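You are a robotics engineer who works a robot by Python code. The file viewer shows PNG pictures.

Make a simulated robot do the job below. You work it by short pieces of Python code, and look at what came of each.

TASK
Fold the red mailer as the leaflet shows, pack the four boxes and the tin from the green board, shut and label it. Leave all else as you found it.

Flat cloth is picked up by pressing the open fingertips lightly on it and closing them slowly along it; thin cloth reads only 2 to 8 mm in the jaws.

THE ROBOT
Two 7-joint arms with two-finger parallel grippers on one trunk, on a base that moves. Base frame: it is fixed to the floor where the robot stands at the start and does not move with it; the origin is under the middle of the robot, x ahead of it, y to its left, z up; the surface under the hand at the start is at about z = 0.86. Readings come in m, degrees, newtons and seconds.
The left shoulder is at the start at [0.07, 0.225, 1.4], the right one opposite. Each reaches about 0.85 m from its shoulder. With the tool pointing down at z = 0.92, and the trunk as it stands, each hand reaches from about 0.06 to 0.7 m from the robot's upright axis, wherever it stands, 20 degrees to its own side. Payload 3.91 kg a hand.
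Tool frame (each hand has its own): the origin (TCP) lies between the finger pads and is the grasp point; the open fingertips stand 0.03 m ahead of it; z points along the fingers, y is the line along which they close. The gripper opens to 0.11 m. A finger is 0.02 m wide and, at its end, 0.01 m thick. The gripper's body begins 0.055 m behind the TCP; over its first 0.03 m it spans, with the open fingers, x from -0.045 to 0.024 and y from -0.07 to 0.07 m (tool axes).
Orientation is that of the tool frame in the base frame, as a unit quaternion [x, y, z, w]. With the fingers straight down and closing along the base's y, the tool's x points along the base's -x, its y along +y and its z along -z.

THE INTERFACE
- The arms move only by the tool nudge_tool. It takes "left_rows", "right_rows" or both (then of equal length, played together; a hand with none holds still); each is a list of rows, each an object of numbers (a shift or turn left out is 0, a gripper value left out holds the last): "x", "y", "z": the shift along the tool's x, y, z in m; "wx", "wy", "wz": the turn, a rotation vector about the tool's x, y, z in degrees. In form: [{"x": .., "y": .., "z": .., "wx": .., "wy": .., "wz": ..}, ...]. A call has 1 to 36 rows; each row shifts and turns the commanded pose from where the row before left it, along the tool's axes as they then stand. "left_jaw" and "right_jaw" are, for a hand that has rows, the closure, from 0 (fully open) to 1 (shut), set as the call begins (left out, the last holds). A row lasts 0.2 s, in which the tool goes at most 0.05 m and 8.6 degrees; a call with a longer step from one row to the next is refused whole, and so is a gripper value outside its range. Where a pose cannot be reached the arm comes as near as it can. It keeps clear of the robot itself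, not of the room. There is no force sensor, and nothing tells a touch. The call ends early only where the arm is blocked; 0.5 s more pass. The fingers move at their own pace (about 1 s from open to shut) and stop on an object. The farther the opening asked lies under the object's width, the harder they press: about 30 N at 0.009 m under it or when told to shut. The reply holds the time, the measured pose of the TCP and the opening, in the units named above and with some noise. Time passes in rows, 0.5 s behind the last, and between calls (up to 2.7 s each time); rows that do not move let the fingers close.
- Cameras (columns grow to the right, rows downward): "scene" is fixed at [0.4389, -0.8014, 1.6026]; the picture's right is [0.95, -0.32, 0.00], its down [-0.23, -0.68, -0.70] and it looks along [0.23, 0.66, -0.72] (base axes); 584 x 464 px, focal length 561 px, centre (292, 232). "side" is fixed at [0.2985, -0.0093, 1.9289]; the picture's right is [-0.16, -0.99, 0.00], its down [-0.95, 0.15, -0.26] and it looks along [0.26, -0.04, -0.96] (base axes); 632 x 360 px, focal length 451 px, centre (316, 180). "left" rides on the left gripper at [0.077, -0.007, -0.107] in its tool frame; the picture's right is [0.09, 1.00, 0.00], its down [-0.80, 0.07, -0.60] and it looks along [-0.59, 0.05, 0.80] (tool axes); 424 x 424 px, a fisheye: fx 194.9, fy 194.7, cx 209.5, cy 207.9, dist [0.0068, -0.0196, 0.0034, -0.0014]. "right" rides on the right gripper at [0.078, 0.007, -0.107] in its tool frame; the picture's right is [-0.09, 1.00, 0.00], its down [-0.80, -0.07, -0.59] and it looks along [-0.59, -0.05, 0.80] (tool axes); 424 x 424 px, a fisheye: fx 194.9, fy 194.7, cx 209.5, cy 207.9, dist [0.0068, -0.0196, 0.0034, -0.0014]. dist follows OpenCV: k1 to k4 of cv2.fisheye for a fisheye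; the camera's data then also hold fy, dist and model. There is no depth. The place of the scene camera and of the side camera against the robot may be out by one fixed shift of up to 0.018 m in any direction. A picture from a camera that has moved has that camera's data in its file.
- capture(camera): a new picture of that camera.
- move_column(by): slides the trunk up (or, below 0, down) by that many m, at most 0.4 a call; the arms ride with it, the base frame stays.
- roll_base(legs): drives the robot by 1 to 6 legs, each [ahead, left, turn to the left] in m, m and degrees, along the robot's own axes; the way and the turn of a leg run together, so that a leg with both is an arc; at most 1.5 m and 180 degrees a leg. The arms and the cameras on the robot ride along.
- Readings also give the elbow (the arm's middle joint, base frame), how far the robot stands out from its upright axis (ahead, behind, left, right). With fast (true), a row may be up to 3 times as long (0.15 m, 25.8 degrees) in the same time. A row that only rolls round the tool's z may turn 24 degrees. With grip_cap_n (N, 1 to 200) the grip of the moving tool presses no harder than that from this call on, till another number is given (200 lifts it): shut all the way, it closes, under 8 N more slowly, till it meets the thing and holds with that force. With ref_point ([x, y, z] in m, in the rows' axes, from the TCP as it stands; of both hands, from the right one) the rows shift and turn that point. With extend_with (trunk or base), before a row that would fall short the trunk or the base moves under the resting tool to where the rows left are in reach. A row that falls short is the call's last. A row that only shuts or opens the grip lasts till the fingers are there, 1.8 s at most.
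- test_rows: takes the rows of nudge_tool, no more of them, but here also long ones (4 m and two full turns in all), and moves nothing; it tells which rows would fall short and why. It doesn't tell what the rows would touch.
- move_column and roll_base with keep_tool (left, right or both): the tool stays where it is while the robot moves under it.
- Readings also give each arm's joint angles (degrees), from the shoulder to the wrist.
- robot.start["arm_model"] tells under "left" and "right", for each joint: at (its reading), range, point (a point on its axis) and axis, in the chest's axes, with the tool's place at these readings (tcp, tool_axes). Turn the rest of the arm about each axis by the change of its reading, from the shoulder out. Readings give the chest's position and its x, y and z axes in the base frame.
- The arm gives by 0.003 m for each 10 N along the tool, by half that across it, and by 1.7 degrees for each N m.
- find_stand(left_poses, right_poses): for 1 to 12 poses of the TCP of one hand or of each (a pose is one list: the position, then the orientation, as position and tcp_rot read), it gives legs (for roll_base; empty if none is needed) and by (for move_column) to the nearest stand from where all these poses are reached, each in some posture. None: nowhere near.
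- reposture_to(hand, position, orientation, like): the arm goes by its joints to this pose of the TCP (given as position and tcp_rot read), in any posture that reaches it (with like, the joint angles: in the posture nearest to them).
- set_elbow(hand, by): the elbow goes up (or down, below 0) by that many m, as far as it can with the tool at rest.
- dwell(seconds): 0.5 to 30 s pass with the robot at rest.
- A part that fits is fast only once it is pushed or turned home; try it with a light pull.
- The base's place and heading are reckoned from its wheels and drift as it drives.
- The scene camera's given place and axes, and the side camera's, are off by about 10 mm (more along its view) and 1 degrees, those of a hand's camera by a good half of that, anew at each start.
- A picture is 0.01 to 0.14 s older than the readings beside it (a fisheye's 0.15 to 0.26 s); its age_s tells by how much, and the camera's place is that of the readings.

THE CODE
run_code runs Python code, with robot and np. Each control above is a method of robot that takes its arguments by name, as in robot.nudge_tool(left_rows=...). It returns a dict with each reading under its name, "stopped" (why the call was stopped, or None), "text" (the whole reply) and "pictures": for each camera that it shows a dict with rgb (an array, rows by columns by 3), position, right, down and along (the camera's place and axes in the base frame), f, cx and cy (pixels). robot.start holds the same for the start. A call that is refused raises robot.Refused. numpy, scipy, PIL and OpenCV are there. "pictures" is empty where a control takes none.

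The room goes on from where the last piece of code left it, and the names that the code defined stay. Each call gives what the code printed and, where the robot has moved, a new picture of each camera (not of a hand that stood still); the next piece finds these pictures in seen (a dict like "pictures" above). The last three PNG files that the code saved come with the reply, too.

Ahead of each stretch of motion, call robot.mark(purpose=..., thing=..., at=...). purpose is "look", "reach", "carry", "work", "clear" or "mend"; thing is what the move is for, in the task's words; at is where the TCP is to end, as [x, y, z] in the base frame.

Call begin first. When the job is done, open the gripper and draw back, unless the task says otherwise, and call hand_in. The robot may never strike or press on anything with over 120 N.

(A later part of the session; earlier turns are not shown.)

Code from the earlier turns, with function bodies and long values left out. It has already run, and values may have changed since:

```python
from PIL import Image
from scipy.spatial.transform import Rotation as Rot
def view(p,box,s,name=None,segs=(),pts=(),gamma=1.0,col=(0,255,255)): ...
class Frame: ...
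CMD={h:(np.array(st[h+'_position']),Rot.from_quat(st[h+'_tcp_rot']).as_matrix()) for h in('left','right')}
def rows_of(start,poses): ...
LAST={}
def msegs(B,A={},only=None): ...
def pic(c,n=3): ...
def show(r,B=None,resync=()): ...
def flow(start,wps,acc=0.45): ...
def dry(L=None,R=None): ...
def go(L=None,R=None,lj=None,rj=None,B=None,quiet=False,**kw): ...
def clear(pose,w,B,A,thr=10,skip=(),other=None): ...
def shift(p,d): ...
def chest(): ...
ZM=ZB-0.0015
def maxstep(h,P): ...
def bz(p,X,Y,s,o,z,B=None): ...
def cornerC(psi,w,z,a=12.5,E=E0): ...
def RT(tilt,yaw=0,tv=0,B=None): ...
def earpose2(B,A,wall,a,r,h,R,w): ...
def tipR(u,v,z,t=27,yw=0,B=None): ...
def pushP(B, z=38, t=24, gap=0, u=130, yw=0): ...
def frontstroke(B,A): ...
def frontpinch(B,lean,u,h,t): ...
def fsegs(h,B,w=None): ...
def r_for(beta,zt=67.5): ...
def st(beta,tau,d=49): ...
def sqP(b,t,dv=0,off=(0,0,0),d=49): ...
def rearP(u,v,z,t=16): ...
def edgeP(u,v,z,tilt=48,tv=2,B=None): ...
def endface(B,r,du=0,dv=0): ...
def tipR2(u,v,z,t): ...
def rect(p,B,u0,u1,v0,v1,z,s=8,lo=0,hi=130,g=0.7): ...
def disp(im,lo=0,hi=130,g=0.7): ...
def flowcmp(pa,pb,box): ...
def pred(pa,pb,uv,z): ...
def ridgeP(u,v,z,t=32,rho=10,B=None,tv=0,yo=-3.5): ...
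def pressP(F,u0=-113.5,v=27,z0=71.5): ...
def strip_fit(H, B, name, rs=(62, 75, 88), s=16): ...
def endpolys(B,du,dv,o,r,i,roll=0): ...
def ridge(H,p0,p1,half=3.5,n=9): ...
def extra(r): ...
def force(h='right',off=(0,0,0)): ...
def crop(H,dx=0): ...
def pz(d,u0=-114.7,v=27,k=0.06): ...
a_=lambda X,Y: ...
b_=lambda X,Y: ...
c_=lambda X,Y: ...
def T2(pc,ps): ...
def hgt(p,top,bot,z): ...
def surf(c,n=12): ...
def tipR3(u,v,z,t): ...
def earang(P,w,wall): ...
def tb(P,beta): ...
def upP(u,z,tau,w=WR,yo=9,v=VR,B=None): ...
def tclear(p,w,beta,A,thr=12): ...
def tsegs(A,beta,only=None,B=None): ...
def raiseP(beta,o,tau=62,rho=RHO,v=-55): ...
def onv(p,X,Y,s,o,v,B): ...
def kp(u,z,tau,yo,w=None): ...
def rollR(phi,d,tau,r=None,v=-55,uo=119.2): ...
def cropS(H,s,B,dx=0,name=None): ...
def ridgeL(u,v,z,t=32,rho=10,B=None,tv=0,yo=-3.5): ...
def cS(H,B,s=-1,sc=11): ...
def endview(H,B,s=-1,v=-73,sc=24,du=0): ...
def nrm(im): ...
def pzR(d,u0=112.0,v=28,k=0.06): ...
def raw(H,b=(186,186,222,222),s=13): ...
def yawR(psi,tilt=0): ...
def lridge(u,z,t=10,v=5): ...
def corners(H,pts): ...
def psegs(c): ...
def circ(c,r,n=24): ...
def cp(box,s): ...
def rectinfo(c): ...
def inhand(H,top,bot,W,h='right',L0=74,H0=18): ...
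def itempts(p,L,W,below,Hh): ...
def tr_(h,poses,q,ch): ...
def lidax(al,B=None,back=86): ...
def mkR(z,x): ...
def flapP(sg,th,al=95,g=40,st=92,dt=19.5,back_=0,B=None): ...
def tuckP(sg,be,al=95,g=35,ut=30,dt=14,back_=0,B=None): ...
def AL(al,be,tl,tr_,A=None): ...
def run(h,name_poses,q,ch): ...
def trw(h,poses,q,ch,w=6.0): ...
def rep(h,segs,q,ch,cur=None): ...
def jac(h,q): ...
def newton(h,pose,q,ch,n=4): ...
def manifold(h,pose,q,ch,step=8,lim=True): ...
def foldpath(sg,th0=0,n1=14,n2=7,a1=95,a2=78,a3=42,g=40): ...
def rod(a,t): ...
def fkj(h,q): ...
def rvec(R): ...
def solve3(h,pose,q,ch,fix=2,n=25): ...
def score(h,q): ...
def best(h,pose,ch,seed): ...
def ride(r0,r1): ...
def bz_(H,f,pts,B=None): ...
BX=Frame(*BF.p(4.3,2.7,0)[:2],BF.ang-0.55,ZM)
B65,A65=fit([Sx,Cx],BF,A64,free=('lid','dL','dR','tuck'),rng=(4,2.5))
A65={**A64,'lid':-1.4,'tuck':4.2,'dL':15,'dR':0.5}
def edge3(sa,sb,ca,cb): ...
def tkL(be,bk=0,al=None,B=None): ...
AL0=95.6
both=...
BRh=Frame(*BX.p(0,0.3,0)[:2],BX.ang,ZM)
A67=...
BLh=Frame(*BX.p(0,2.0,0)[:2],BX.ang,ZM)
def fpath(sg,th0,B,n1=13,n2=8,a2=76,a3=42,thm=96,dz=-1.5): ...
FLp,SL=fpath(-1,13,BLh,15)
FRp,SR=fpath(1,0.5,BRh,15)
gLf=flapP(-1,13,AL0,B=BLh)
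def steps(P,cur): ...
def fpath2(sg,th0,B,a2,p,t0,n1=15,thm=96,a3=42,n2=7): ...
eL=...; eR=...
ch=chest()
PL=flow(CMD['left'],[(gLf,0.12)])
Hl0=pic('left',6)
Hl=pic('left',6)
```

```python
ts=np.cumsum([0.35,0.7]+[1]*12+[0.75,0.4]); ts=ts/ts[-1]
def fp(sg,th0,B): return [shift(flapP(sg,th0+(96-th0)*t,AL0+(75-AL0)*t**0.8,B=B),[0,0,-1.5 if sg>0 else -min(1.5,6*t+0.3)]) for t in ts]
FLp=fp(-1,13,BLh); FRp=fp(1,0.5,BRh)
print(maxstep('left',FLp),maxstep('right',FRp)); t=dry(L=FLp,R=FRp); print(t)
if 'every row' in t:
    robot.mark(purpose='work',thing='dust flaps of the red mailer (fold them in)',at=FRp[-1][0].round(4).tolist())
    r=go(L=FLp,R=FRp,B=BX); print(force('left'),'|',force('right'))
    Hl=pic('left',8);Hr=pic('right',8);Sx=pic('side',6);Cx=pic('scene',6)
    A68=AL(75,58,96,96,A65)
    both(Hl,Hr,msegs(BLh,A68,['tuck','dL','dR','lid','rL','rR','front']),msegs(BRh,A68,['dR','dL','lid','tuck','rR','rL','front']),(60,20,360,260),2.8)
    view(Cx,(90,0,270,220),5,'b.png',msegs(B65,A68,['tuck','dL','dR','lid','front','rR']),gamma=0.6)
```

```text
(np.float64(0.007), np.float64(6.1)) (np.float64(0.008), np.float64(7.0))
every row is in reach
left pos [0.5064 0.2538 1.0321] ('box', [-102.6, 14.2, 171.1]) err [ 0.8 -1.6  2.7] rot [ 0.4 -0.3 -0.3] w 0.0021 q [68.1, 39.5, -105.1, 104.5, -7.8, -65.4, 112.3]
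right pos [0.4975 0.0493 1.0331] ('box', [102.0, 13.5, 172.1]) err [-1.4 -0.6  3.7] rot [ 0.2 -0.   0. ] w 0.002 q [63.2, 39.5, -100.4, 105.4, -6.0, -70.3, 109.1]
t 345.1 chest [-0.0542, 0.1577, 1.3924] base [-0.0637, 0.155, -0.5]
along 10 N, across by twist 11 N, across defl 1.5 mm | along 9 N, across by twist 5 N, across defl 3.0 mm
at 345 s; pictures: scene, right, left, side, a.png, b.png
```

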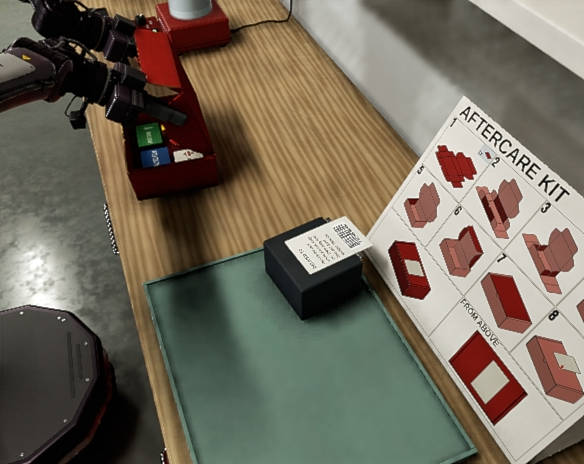

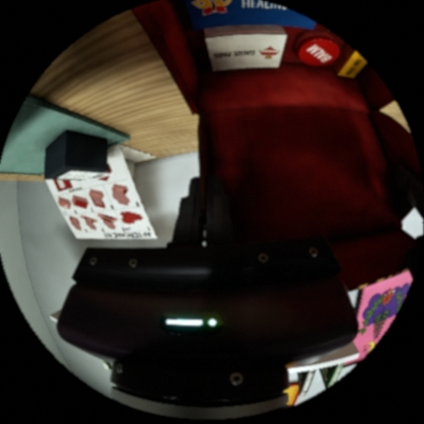

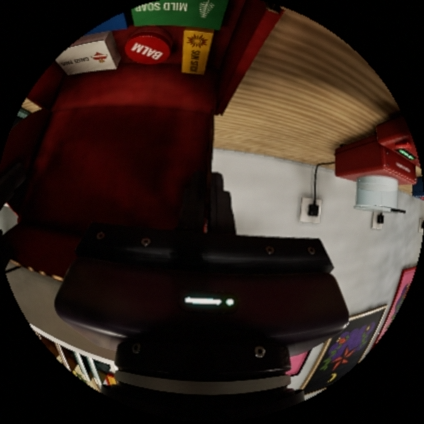

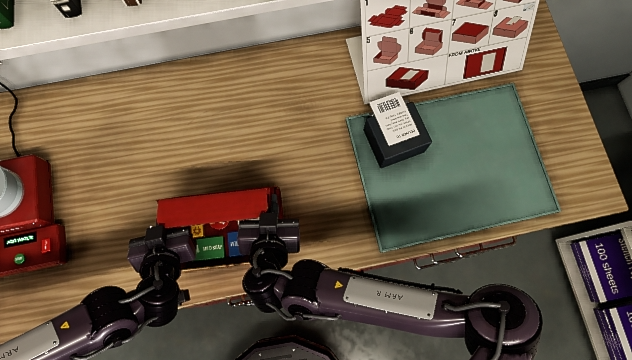

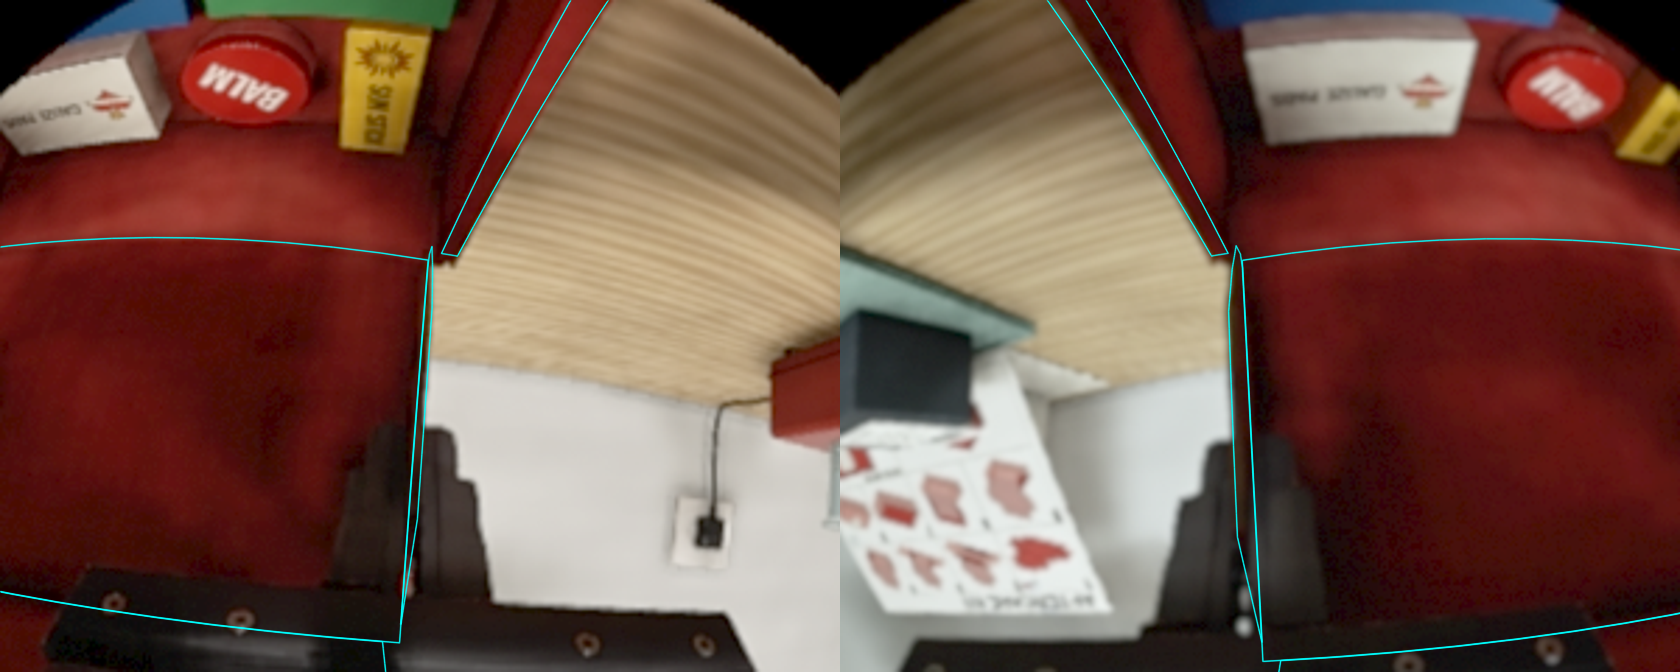

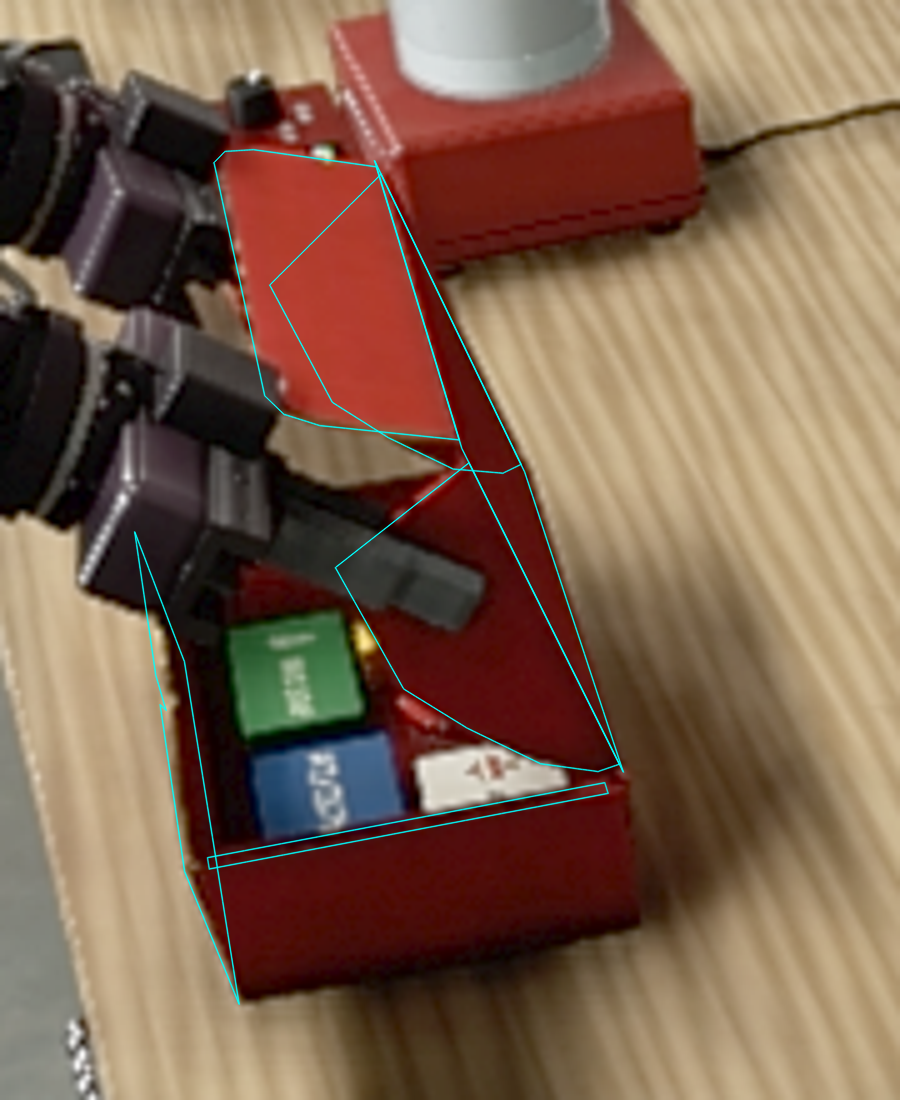

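```python
import inspect
print(A65,A68)
S=pic('scene');C=pic('side');Hl=pic('left');Hr=pic('right')
Image.fromarray(np.hstack([Hl['rgb'],Hr['rgb']])).resize((1696,848),Image.BICUBIC).save('a.png')
view(S,(100,60,480,360),3.5,'b.png',msegs(B65,A68))
view(C,(130,40,400,260),4.5,'c.png',msegs(B65,A68))
```

```text
{'back': 86, 'dL': 15, 'dR': 0.5, 'eBL': 90, 'eBR': 90, 'eFL': 90, 'front': 85, 'h': 0, 'iL': 91, 'lid': -1.6, 'oL': 90, 'pitch': 0.0, 'rL': 89, 'sl': 23.0, 'tau': 44.99999999999999, 'tuck': 3, 'v': -22.0, 'eFR': 90, 'oR': 90, 'rR': 89, 'iR': 91} {'back': 86, 'dL': 96, 'dR': 96, 'eBL': 90, 'eBR': 90, 'eFL': 90, 'front': 85, 'h': 0, 'iL': 91, 'lid': 19, 'oL': 90, 'pitch': 0.0, 'rL': 89, 'sl': 23.0, 'tau': 44.99999999999999, 'tuck': 58, 'v': -22.0, 'eFR': 90, 'oR': 90, 'rR': 89, 'iR': 91}
at 345 s; pictures: a.png, b.png, c.png
```

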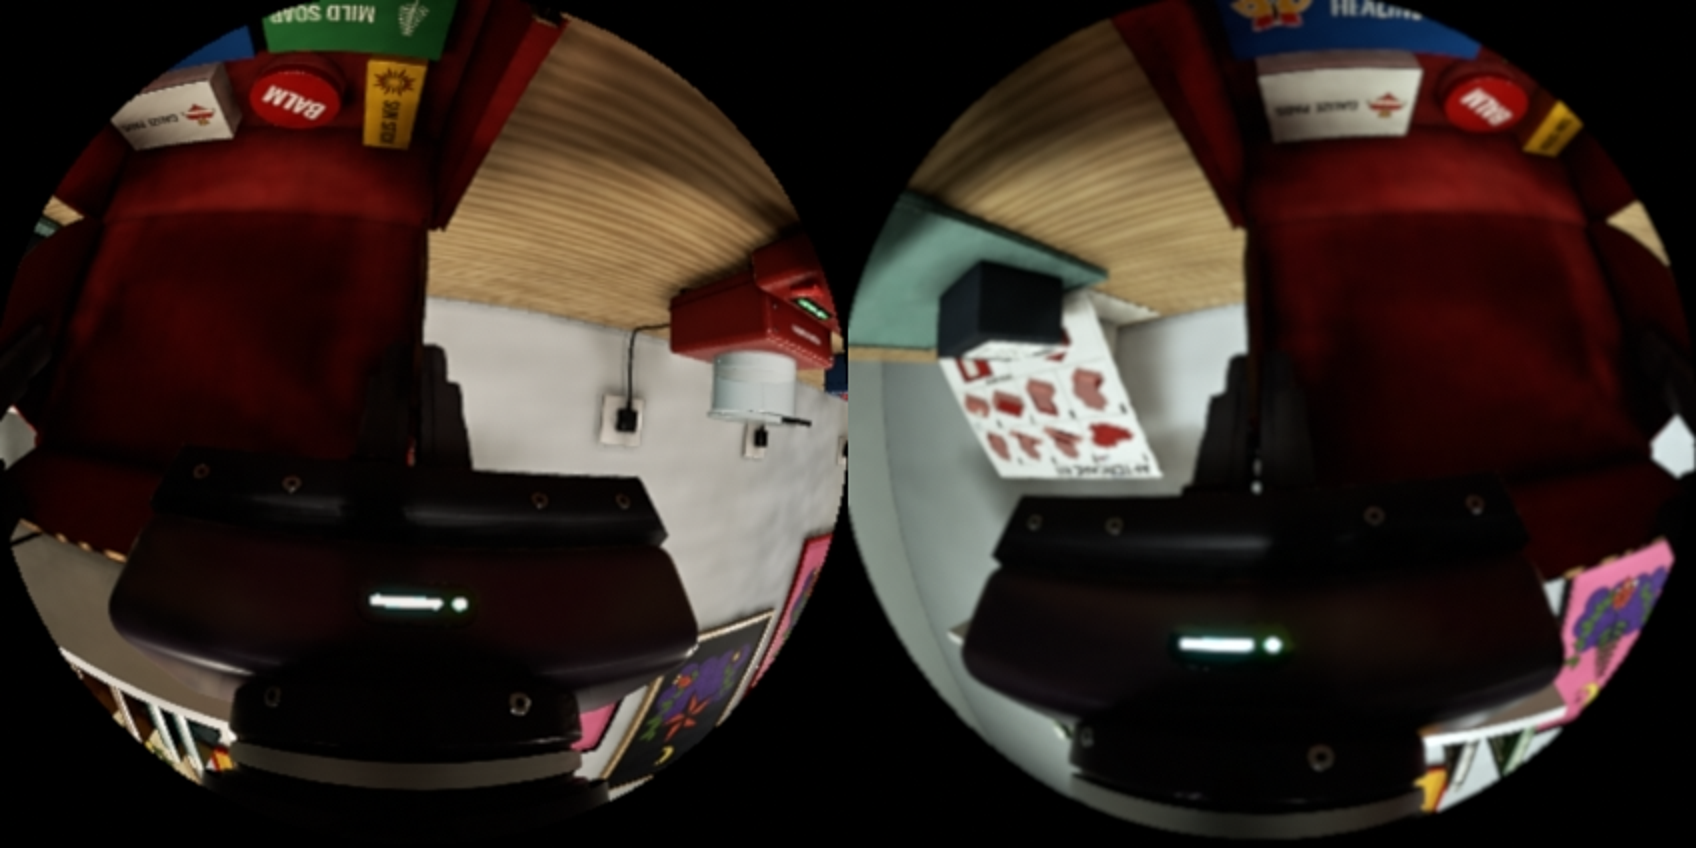

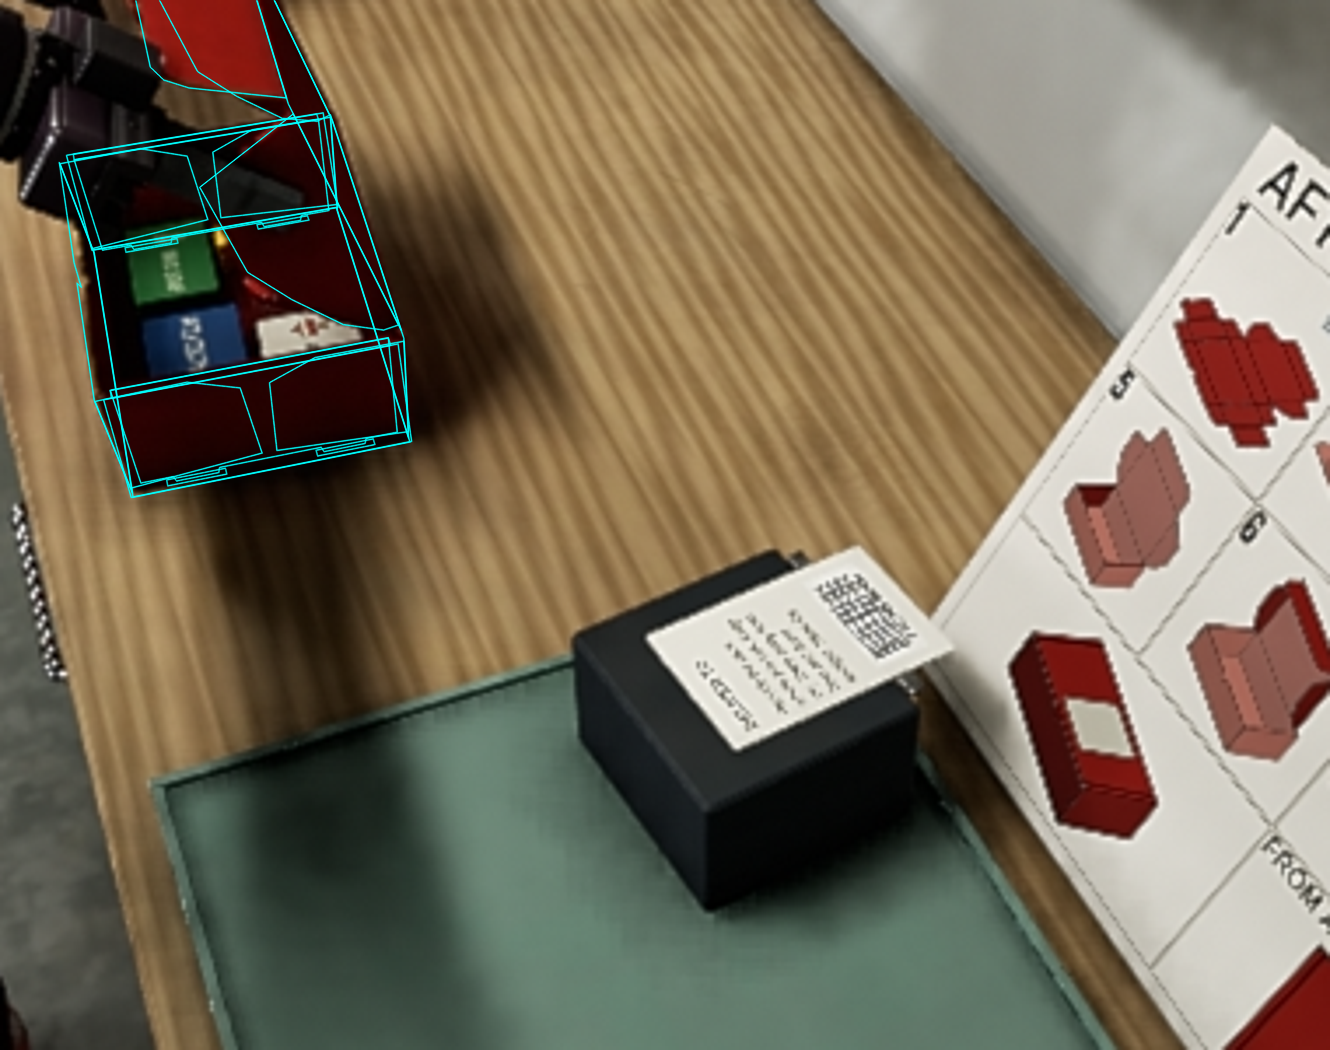

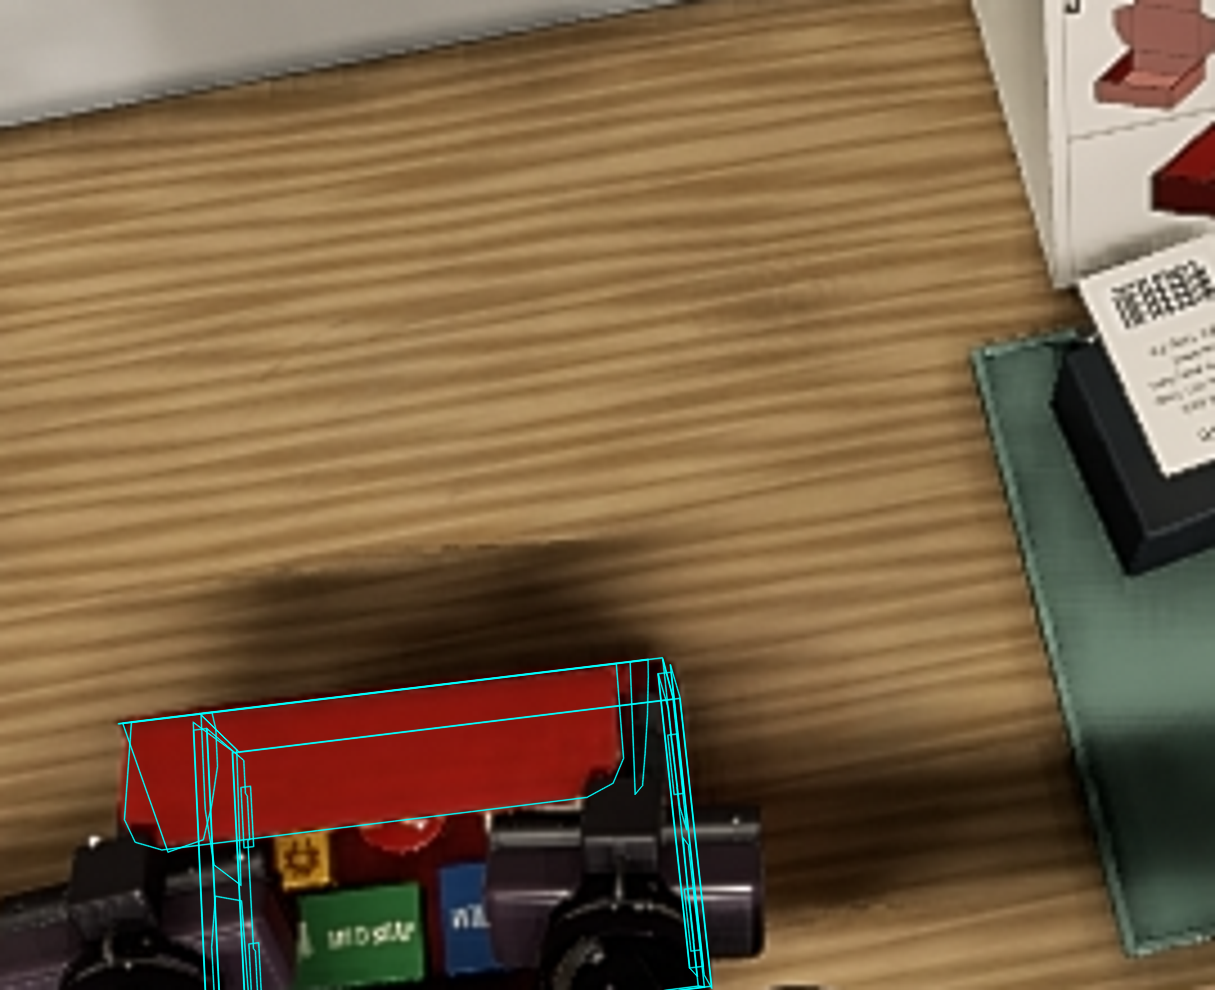

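```python
r=LAST['r']; print({k:v for k,v in r.items() if k not in('pictures','text')})
ch=chest()
def low(sg,al,bk=0,th=96,**k): return shift(flapP(sg,th,al,back_=bk,B=BRh if sg>0 else BLh,**k),[0,0,-1.5])
for h,sg in(('left',-1),('right',1)):
    q=np.array(r[h+'_joint angles'])
    M=manifold(h,CMD[h],q,ch)
    print(h)
    for m in M[::2]:
        t=tr_(h,[low(sg,a) for a in np.linspace(75,42,12)]+[low(sg,42,b) for b in (20,40,60,75)],m,ch)
        print(np.round(m).astype(int).tolist(),'->',np.round(t[11][0]).astype(int).tolist(),np.round(t[-1][0]).astype(int).tolist(),round(t[-1][1],1))
```

```text
{'stopped': None, 'clock': 345.1, 'left_position': [0.5072, 0.2537, 1.0301], 'left_tcp_rot': [-0.033, 0.886, 0.0, 0.463], 'left_gripper_width': 0.0021, 'left_joint angles': [68.1, 39.5, -105.1, 104.5, -7.8, -65.4, 112.3], 'left_elbow': [0.2411, 0.5557, 1.2965], 'right_position': [0.4979, 0.049, 1.0322], 'right_tcp_rot': [0.069, 0.883, -0.021, 0.463], 'right_gripper_width': 0.002, 'right_joint angles': [63.2, 39.5, -100.4, 105.4, -6.0, -70.3, 109.1], 'right_elbow': [0.2207, -0.2475, 1.2814], "left joints allow a turn about the tool's z of": [360.0, -180.0], "right joints allow a turn about the tool's z of": [180.0, -360.0], 'trunk travel left (down, up)': [-0.886, 0.054], 'robot x, y, heading': [-0.0637, 0.155, -0.5], 'stands out': [0.596, 0.265, 0.473, 0.469], 'chest position': [-0.0542, 0.1577, 1.3924], 'chest axes': [[0.9999, -0.0113, -0.0036], [0.0113, 0.9999, -0.0004], [0.0036, 0.0003, 1.0]]}
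left
[104, 6, -147, 101, -36, -50, 185] -> [77, 5, -146, 88, -21, -97, 171] [73, 6, -146, 97, -21, -109, 171] 7.8
[99, 14, -140, 101, -35, -54, 174] -> [77, 5, -146, 88, -21, -97, 171] [73, 6, -146, 97, -21, -109, 171] 7.8
[94, 21, -133, 101, -33, -57, 163] -> [77, 5, -146, 88, -21, -97, 171] [73, 6, -146, 97, -21, -109, 171] 7.8
[89, 27, -127, 102, -29, -59, 152] -> [77, 5, -146, 88, -21, -97, 171] [73, 6, -146, 97, -21, -109, 171] 7.8
[83, 31, -120, 102, -24, -61, 141] -> [36, 22, -110, 74, 83, -36, 51] [16, 26, -92, 86, 83, -17, 36] 0.0
[77, 35, -114, 102, -18, -63, 129] -> [36, 22, -110, 74, 83, -36, 51] [16, 26, -92, 86, 83, -17, 36] 0.0
[71, 37, -108, 103, -12, -64, 118] -> [36, 22, -110, 74, 83, -36, 51] [16, 26, -92, 86, 83, -17, 36] 0.0
[64, 39, -101, 103, -5, -65, 107] -> [36, 22, -110, 74, 83, -36, 51] [16, 26, -92, 86, 83, -17, 36] 0.0
[57, 40, -95, 103, 1, -65, 96] -> [36, 22, -110, 74, 83, -36, 51] [16, 26, -92, 86, 83, -17, 36] 0.0
[50, 40, -88, 103, 8, -64, 85] -> [36, 22, -110, 74, 83, -36, 51] [16, 26, -92, 86, 83, -17, 36] 0.0
[43, 39, -82, 102, 15, -64, 74] -> [36, 22, -110, 74, 83, -36, 51] [16, 26, -92, 86, 83, -17, 36] 0.0
[36, 37, -75, 102, 21, -62, 63] -> [33, 23, -104, 75, 81, -31, 49] [16, 26, -92, 86, 83, -17, 36] 0.0
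[29, 34, -68, 102, 26, -61, 52] -> [25, 24, -92, 77, 76, -23, 45] [16, 26, -92, 86, 83, -17, 36] 0.0
[23, 30, -60, 101, 30, -59, 41] -> [18, 23, -80, 78, 70, -15, 40] [11, 26, -85, 87, 79, -12, 34] 0.0
[17, 25, -53, 101, 34, -56, 30] -> [11, 21, -69, 80, 64, -8, 35] [3, 25, -73, 89, 72, -5, 30] 0.0
[11, 19, -45, 101, 36, -53, 20] -> [4, 18, -58, 82, 57, -2, 29] [-5, 22, -62, 91, 64, 1, 25] 0.0
[6, 12, -38, 101, 36, -50, 9] -> [-3, 13, -47, 84, 49, 4, 23] [-12, 17, -51, 93, 55, 7, 20] 0.0
[1, 4, -31, 101, 36, -46, -1] -> [-8, 8, -37, 85, 39, 9, 15] [-19, 11, -40, 95, 44, 13, 13] 0.0
[-2, -5, -24, 101, 34, -42, -11] -> [-13, 1, -27, 87, 29, 13, 7] [-25, 4, -30, 96, 32, 17, 6] 0.0
[-5, -14, -17, 101, 32, -39, -21] -> [-16, -7, -18, 88, 18, 16, -1] [-29, -4, -21, 97, 20, 20, -2] 0.0
[-7, -24, -11, 102, 28, -35, -30] -> [-18, -13, -10, 88, 8, 17, -8] [-31, -10, -15, 98, 11, 21, -7] 0.0
right
[104, 3, -147, 101, -46, -49, 198] -> [75, 6, -146, 88, -20, -100, 171] [72, 6, -146, 97, -20, -112, 171] 2.6
[99, 11, -140, 101, -46, -54, 188] -> [75, 6, -146, 88, -20, -100, 171] [72, 6, -146, 97, -20, -112, 171] 2.6
[95, 18, -133, 101, -45, -58, 178] -> [75, 6, -146, 88, -20, -100, 171] [72, 6, -146, 97, -20, -112, 171] 2.6
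[89, 24, -126, 102, -42, -61, 167] -> [75, 6, -146, 88, -20, -100, 171] [72, 6, -146, 97, -20, -112, 171] 2.6
[84, 29, -120, 102, -37, -64, 155] -> [75, 6, -146, 88, -20, -100, 171] [72, 6, -146, 97, -20, -112, 171] 2.6
[78, 33, -114, 103, -31, -67, 144] -> [75, 6, -146, 88, -20, -100, 171] [72, 6, -146, 97, -20, -112, 171] 2.6
[73, 36, -109, 103, -23, -68, 132] -> [75, 6, -146, 88, -20, -100, 171] [72, 6, -146, 97, -20, -112, 171] 2.6
[68, 38, -104, 104, -15, -69, 121] -> [75, 6, -146, 88, -20, -100, 171] [72, 6, -146, 97, -20, -112, 171] 2.6
[62, 39, -100, 104, -6, -70, 109] -> [60, 13, -146, 75, 83, -72, 74] [9, 22, -83, 86, 83, -12, 30] 0.0
[57, 40, -95, 104, 2, -70, 98] -> [60, 13, -146, 75, 83, -72, 74] [9, 22, -83, 86, 83, -12, 30] 0.0
[51, 40, -91, 104, 11, -70, 87] -> [27, 22, -97, 75, 83, -29, 43] [9, 22, -83, 86, 83, -12, 30] 0.0
[45, 39, -86, 104, 19, -69, 75] -> [27, 22, -97, 75, 83, -29, 43] [9, 22, -83, 86, 83, -12, 30] 0.0
[39, 38, -81, 103, 27, -68, 64] -> [27, 22, -97, 75, 83, -29, 43] [9, 22, -83, 86, 83, -12, 30] 0.0
[33, 35, -74, 103, 34, -66, 53] -> [27, 22, -97, 75, 83, -29, 43] [9, 22, -83, 86, 83, -12, 30] 0.0
[27, 32, -68, 102, 39, -63, 42] -> [23, 22, -90, 76, 80, -24, 41] [9, 22, -83, 86, 83, -12, 30] 0.0
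[21, 28, -60, 102, 43, -60, 31] -> [15, 21, -78, 78, 74, -16, 37] [9, 22, -83, 86, 83, -12, 30] 0.0
[14, 22, -53, 101, 46, -56, 21] -> [8, 19, -67, 80, 68, -8, 32] [1, 21, -72, 88, 76, -5, 27] 0.0
[9, 15, -45, 101, 46, -52, 11] -> [2, 15, -57, 82, 61, -2, 27] [-6, 18, -61, 90, 68, 2, 23] 0.0
[4, 8, -37, 101, 46, -48, 1] -> [-4, 10, -46, 84, 53, 5, 20] [-14, 13, -50, 92, 59, 9, 18] 0.0
[-1, -1, -30, 101, 43, -43, -8] -> [-10, 5, -36, 85, 43, 11, 13] [-20, 7, -40, 94, 48, 15, 11] 0.0
[-4, -10, -23, 102, 40, -39, -17] -> [-15, -2, -26, 87, 32, 15, 5] [-26, 0, -30, 95, 36, 19, 4] 0.0
[-7, -19, -16, 102, 36, -35, -26] -> [-18, -10, -17, 88, 21, 18, -3] [-30, -8, -22, 97, 23, 22, -4] 0.0
at 345 s; pictures: none, as the robot has not moved
```

```python
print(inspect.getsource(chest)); print(ch)
def jpts(h,q,ch=None):
    ch=ch or chest(); ps=fkj(h,np.array(q,float))[3]; return ch[0]+ps@ch[1].T
for h,sg in(('left',-1),('right',1)):
    q=np.array(r[h+'_joint angles']); print(h,np.round(jpts(h,q)[3],3),r[h+'_elbow'])
    M=manifold(h,CMD[h],q,ch)
    for m in M[::2]:
        if -75<m[2]<-35:
            t=tr_(h,[low(sg,a) for a in np.linspace(75,42,12)]+[low(sg,42,b) for b in (20,40,60,75)],m,ch)
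            print(round(m[2]),np.round(jpts(h,m)[3],3),np.round(jpts(h,t[11][0])[[3,5]],3).tolist(),np.round(jpts(h,t[-1][0])[[3,5]],3).tolist())
```

```text
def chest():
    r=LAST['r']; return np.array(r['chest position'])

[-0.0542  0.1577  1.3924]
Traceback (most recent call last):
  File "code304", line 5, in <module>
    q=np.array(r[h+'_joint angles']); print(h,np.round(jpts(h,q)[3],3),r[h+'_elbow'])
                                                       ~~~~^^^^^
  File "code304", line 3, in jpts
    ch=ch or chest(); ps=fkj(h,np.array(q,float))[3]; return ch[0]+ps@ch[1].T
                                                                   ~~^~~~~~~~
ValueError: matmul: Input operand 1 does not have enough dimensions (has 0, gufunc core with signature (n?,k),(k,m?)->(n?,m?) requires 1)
at 345 s; pictures: none, as the robot has not moved
```

```python
def jpts(h,q,ch=None):
    ch=chest() if ch is None else ch; ps=fkj(h,np.array(q,float))[3]; return ch+ps@np.array(LAST['r']['chest axes'])
for h,sg in(('left',-1),('right',1)):
    q=np.array(r[h+'_joint angles']); print(h,np.round(jpts(h,q)[3],3),r[h+'_elbow'])
    M=manifold(h,CMD[h],q,ch)
    for m in M[::2]:
        if -75<m[2]<-35:
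            t=tr_(h,[low(sg,a) for a in np.linspace(75,42,12)]+[low(sg,42,b) for b in (20,40,60,75)],m,ch)
            print(round(m[2]),np.round(jpts(h,m)[3],3),np.round(jpts(h,t[11][0])[[3,5]],3).tolist(),np.round(jpts(h,t[-1][0])[[3,5]],3).tolist())
```

```text
left [0.24  0.553 1.297] [0.2411, 0.5557, 1.2965]
-75 [0.168 0.544 1.194] [[0.164, 0.478, 1.152], [0.274, 0.247, 0.982]] [[0.092, 0.493, 1.126], [0.199, 0.246, 0.986]]
-68 [0.149 0.532 1.172] [[0.134, 0.481, 1.137], [0.274, 0.247, 0.982]] [[0.092, 0.493, 1.126], [0.199, 0.246, 0.986]]
-60 [0.128 0.515 1.15 ] [[0.104, 0.478, 1.124], [0.274, 0.247, 0.982]] [[0.071, 0.493, 1.12], [0.199, 0.246, 0.986]]
-53 [0.106 0.492 1.13 ] [[0.074, 0.47, 1.113], [0.274, 0.247, 0.982]] [[0.037, 0.487, 1.113], [0.199, 0.246, 0.986]]
-45 [0.083 0.464 1.113] [[0.044, 0.455, 1.104], [0.274, 0.247, 0.982]] [[0.001, 0.474, 1.108], [0.199, 0.246, 0.986]]
-38 [0.06  0.429 1.1  ] [[0.015, 0.435, 1.097], [0.274, 0.247, 0.982]] [[-0.034, 0.454, 1.106], [0.199, 0.246, 0.985]]
right [ 0.223 -0.249  1.279] [0.2207, -0.2475, 1.2814]
-74 [ 0.152 -0.229  1.18 ] [[0.137, -0.163, 1.137], [0.263, 0.066, 0.983]] [[0.055, -0.167, 1.111], [0.188, 0.075, 0.986]]
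-68 [ 0.134 -0.214  1.159] [[0.118, -0.163, 1.128], [0.263, 0.066, 0.983]] [[0.055, -0.167, 1.111], [0.188, 0.075, 0.986]]
-60 [ 0.113 -0.195  1.139] [[0.088, -0.159, 1.116], [0.263, 0.066, 0.983]] [[0.054, -0.167, 1.111], [0.188, 0.075, 0.986]]
-53 [ 0.09  -0.169  1.12 ] [[0.058, -0.149, 1.106], [0.263, 0.066, 0.983]] [[0.02, -0.159, 1.105], [0.188, 0.075, 0.986]]
-45 [ 0.066 -0.137  1.105] [[0.028, -0.133, 1.099], [0.263, 0.066, 0.983]] [[-0.015, -0.145, 1.102], [0.188, 0.075, 0.986]]
-37 [ 0.043 -0.1    1.095] [[-0.001, -0.11, 1.094], [0.263, 0.066, 0.983]] [[-0.05, -0.123, 1.102], [0.188, 0.075, 0.986]]
at 345 s; pictures: none, as the robot has not moved
```

```python
robot.mark(purpose='work',thing='red mailer lid',at=[float(x) for x in low(1,42)[0]])
r=robot.set_elbow(hand='right',by=-0.15); show(r,BX); print(r['right_elbow'])
r=robot.set_elbow(hand='left',by=-0.15); show(r,BX); print(r['left_elbow'])
als=np.interp(np.linspace(0,1,14)[1:],[0,0.1,0.85,1],[75,73.5,44.5,42])
Lp=[low(-1,a) for a in als]; Rp=[low(1,a) for a in als]
print(dry(L=Lp+[low(-1,42,b) for b in(20,40,60,80)],R=Rp+[low(1,42,b) for b in(20,40,60,80)]))
```

```text
left pos [0.5076 0.2531 1.0323] ('box', [-102.0, 15.4, 171.3]) err [ 1.4 -0.4  2.9] rot [ 0.2  0.  -0.2] w 0.0021 q [67.6, 39.5, -104.2, 104.4, -8.8, -65.5, 112.4]
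right pos [0.4979 0.0488 1.0318] ('box', [102.5, 14.0, 170.8]) err [-0.9 -0.1  2.4] rot [ 0.6 -0.  -0.1] w 0.002 q [19.6, 26.5, -59.6, 102.5, 45.4, -59.5, 27.5]
t 346.9 chest [-0.0534, 0.159, 1.3903] base [-0.0637, 0.155, -0.5]
[0.1092, -0.1913, 1.1324]
left pos [0.5076 0.2536 1.0321] ('box', [-102.4, 15.4, 171.1]) err [ 1.  -0.4  2.7] rot [ 0.3  0.  -0.2] w 0.0021 q [21.9, 30.6, -59.6, 103.0, 32.8, -59.0, 38.4]
right pos [0.4976 0.0486 1.0319] ('box', [102.7, 13.6, 170.9]) err [-0.7 -0.5  2.5] rot [ 0.5 -0.  -0. ] w 0.002 q [19.6, 26.4, -59.5, 102.5, 45.2, -59.6, 27.5]
t 348.7 chest [-0.055, 0.1581, 1.39] base [-0.0637, 0.155, -0.5]
[0.1254, 0.5196, 1.1473]
every row is in reach
at 349 s; pictures: scene, side
```

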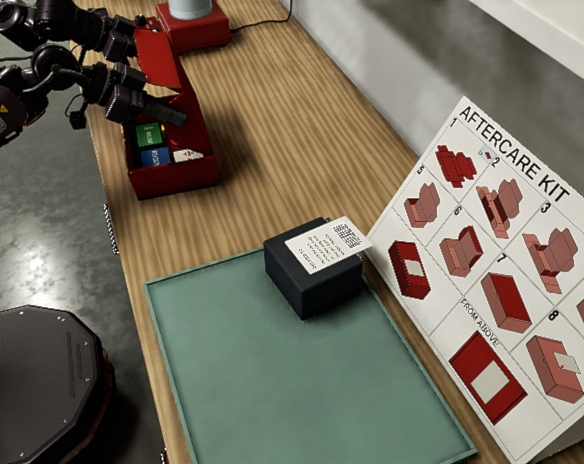

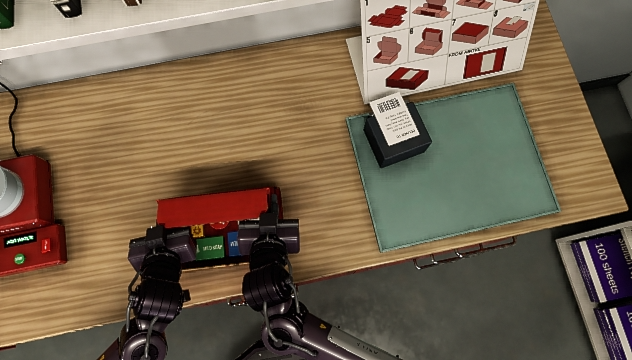

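```python
for al in(75,65,55,48,42):
    A=AL(al,58,96,96,A65)
    print(al,{k:v for k,v in clear(low(1,al),0.003,BRh,A,thr=16).items() if 'dR' not in k},{k:v for k,v in clear(low(-1,al),0.003,BLh,A,thr=16).items() if 'dL' not in k})
als=np.interp(np.linspace(0,1,9)[1:],[0,0.125,0.875,1],[75,73.5,55.5,54])
r=go(L=[low(-1,a) for a in als],R=[low(1,a) for a in als],B=BX)
A69=AL(54,58,96,96,A65)
S=pic('scene');C=pic('side');Hl=pic('left');Hr=pic('right')
both(Hl,Hr,msegs(BLh,A69),msegs(BRh,A69),box=(40,0,390,260),s=2.6)
view(S,(60,20,280,220),5,'b.png',msegs(B65,A69),gamma=0.6)
view(C,(110,140,330,320),5,'c.png',msegs(B65,A69),gamma=0.7)
```

```text
75 {'tip/lid': 11.2, 'body/tuck': 5.1, 'box/tuck': 14.3} {'tip/lid': 11.2, 'body/tuck': 5.1, 'box/tuck': 14.3}
65 {'tip/lid': 11.5, 'body/tuck': 5.3, 'box/tuck': 14.5} {'tip/lid': 11.5, 'body/tuck': 5.3, 'box/tuck': 14.5}
55 {'tip/lid': 11.7, 'body/tuck': 5.4, 'box/tuck': 14.8} {'tip/lid': 11.7, 'body/tuck': 5.4, 'box/tuck': 14.8}
48 {'tip/lid': 11.9, 'body/tuck': 5.4, 'box/tuck': 15.0} {'tip/lid': 11.9, 'body/tuck': 5.4, 'box/tuck': 15.0}
42 {'tip/lid': 12.0, 'body/tuck': 5.4, 'box/tuck': 15.1, 'cam/table': 12.3} {'tip/lid': 12.0, 'body/tuck': 5.4, 'box/tuck': 15.1, 'cam/table': 12.3}
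left pos [0.4772 0.2556 0.9997] ('box', [-103.2, -15.0, 138.7]) err [0.2 1.  1. ] rot [ 0.4 -0.2  0. ] w 0.0021 q [20.3, 29.3, -77.3, 93.1, 62.8, -31.8, 34.2]
right pos [0.4677 0.0516 1.0011] ('box', [101.0, -16.4, 140.1]) err [-2.5  1.3  2.4] rot [ 0.4 -0.1 -0.1] w 0.002 q [15.5, 25.1, -72.2, 92.8, 65.9, -29.9, 27.6]
t 350.8 chest [-0.0552, 0.1585, 1.3899] base [-0.0637, 0.155, -0.5]
at 351 s; pictures: scene, right, left, side, a.png, b.png, c.png
```

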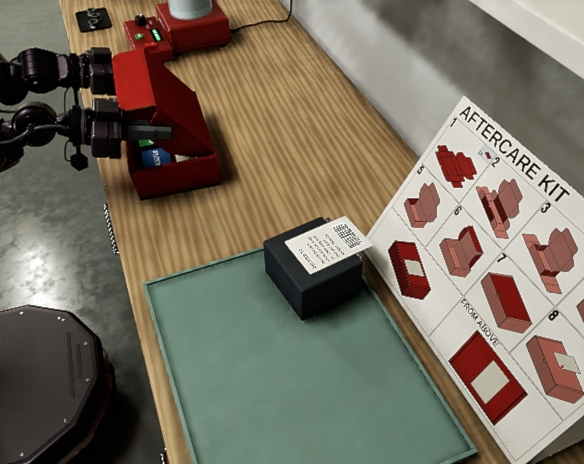

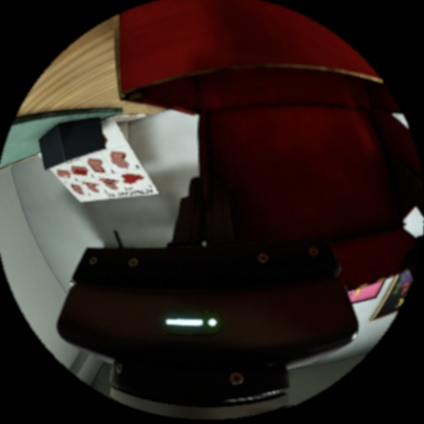

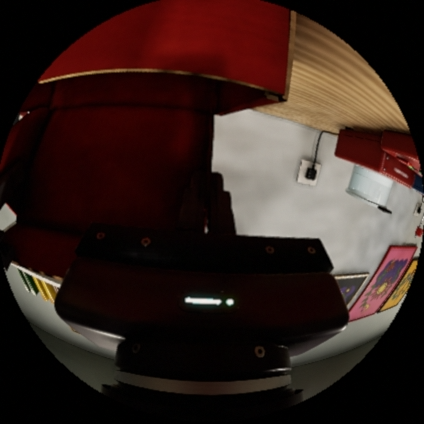

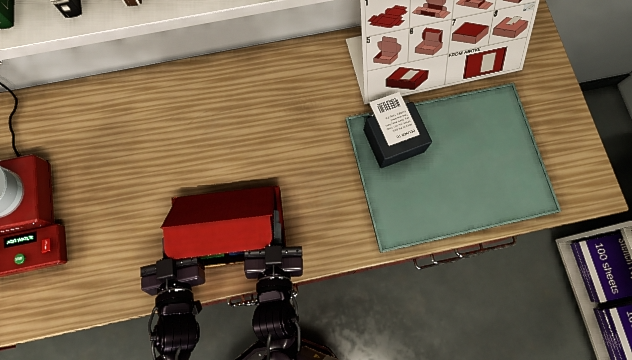

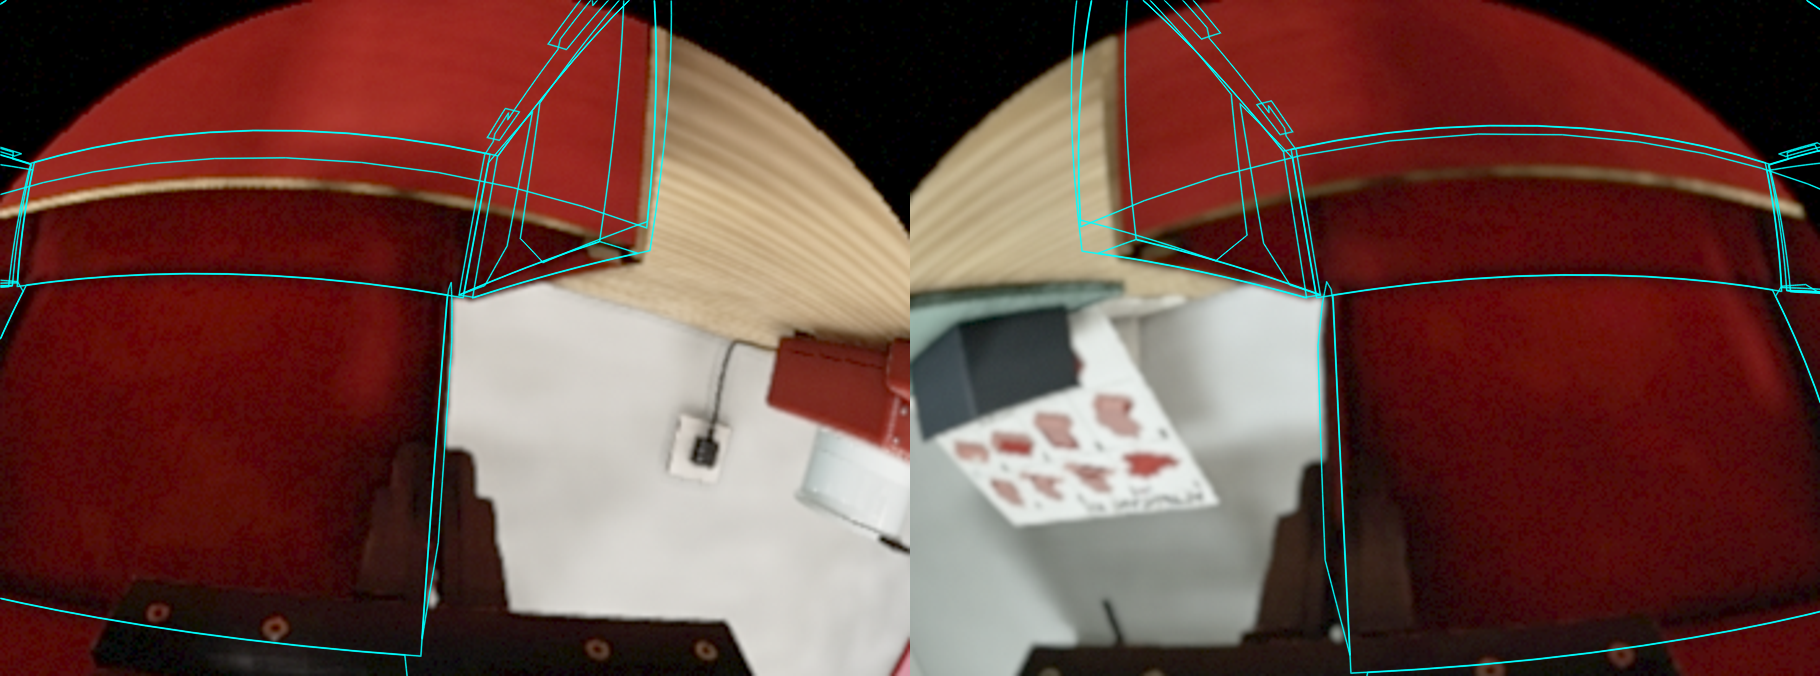

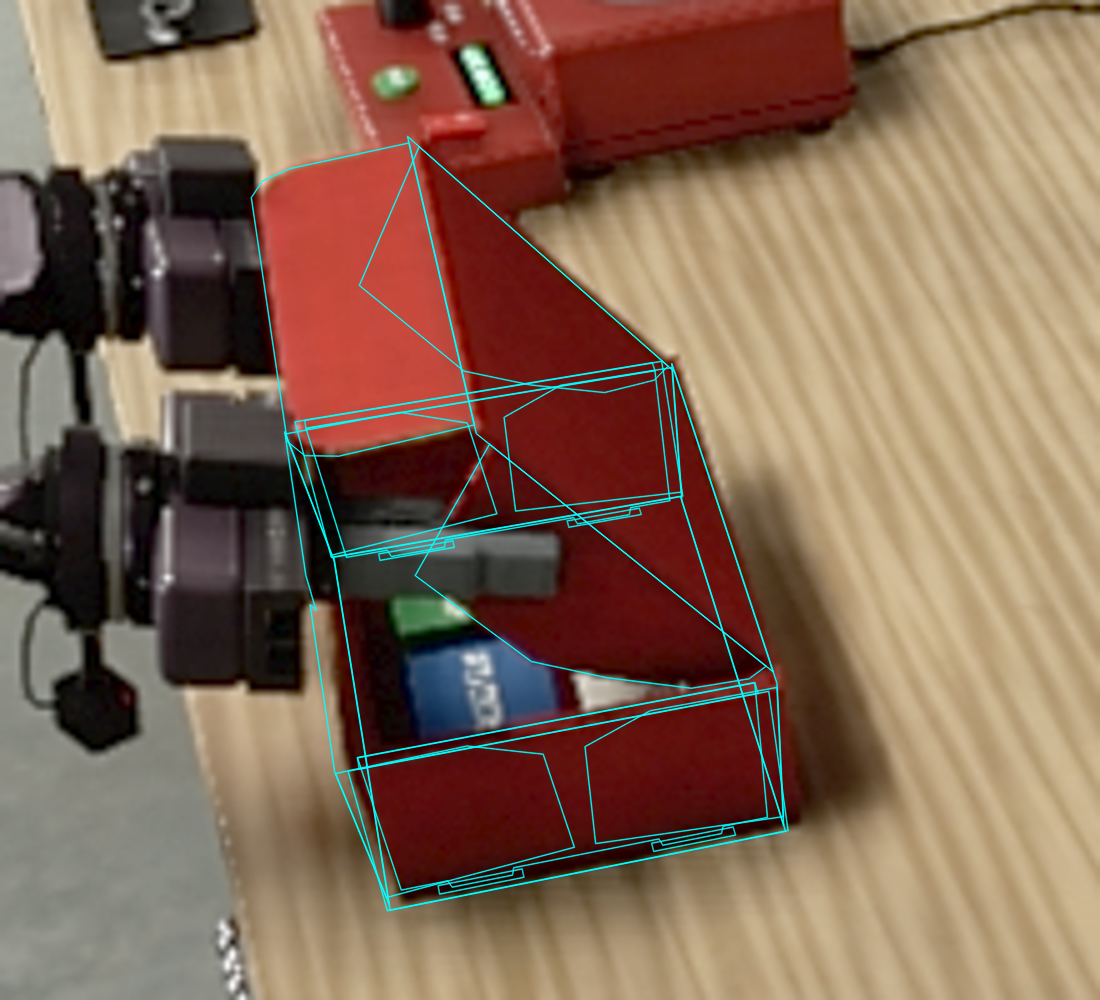

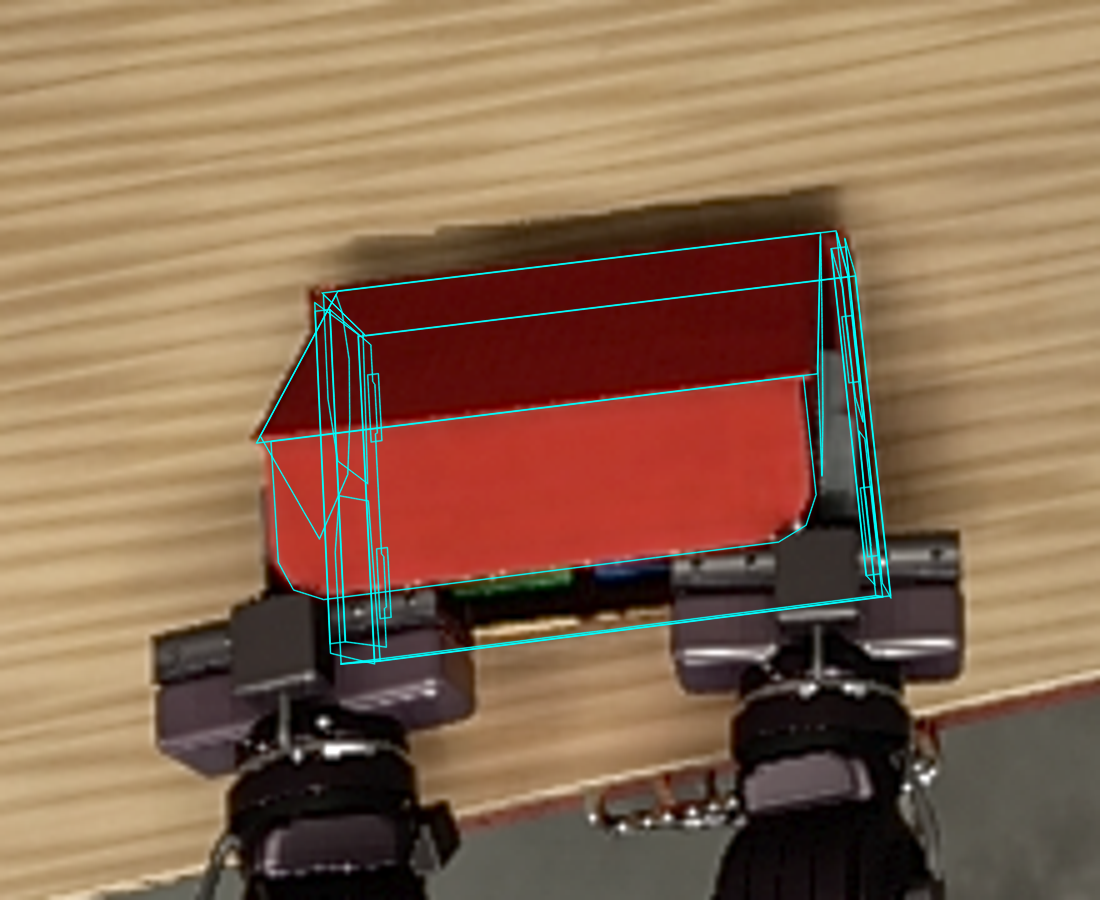

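```python
view(S,(110,120,240,210),10,'b.png',gamma=0.5)
view(C,(150,170,300,280),9,'c.png',gamma=0.6)
both(Hl,Hr,[],[],box=(40,0,390,260),s=2.6)
```

```text
at 351 s; pictures: b.png, c.png, a.png
```

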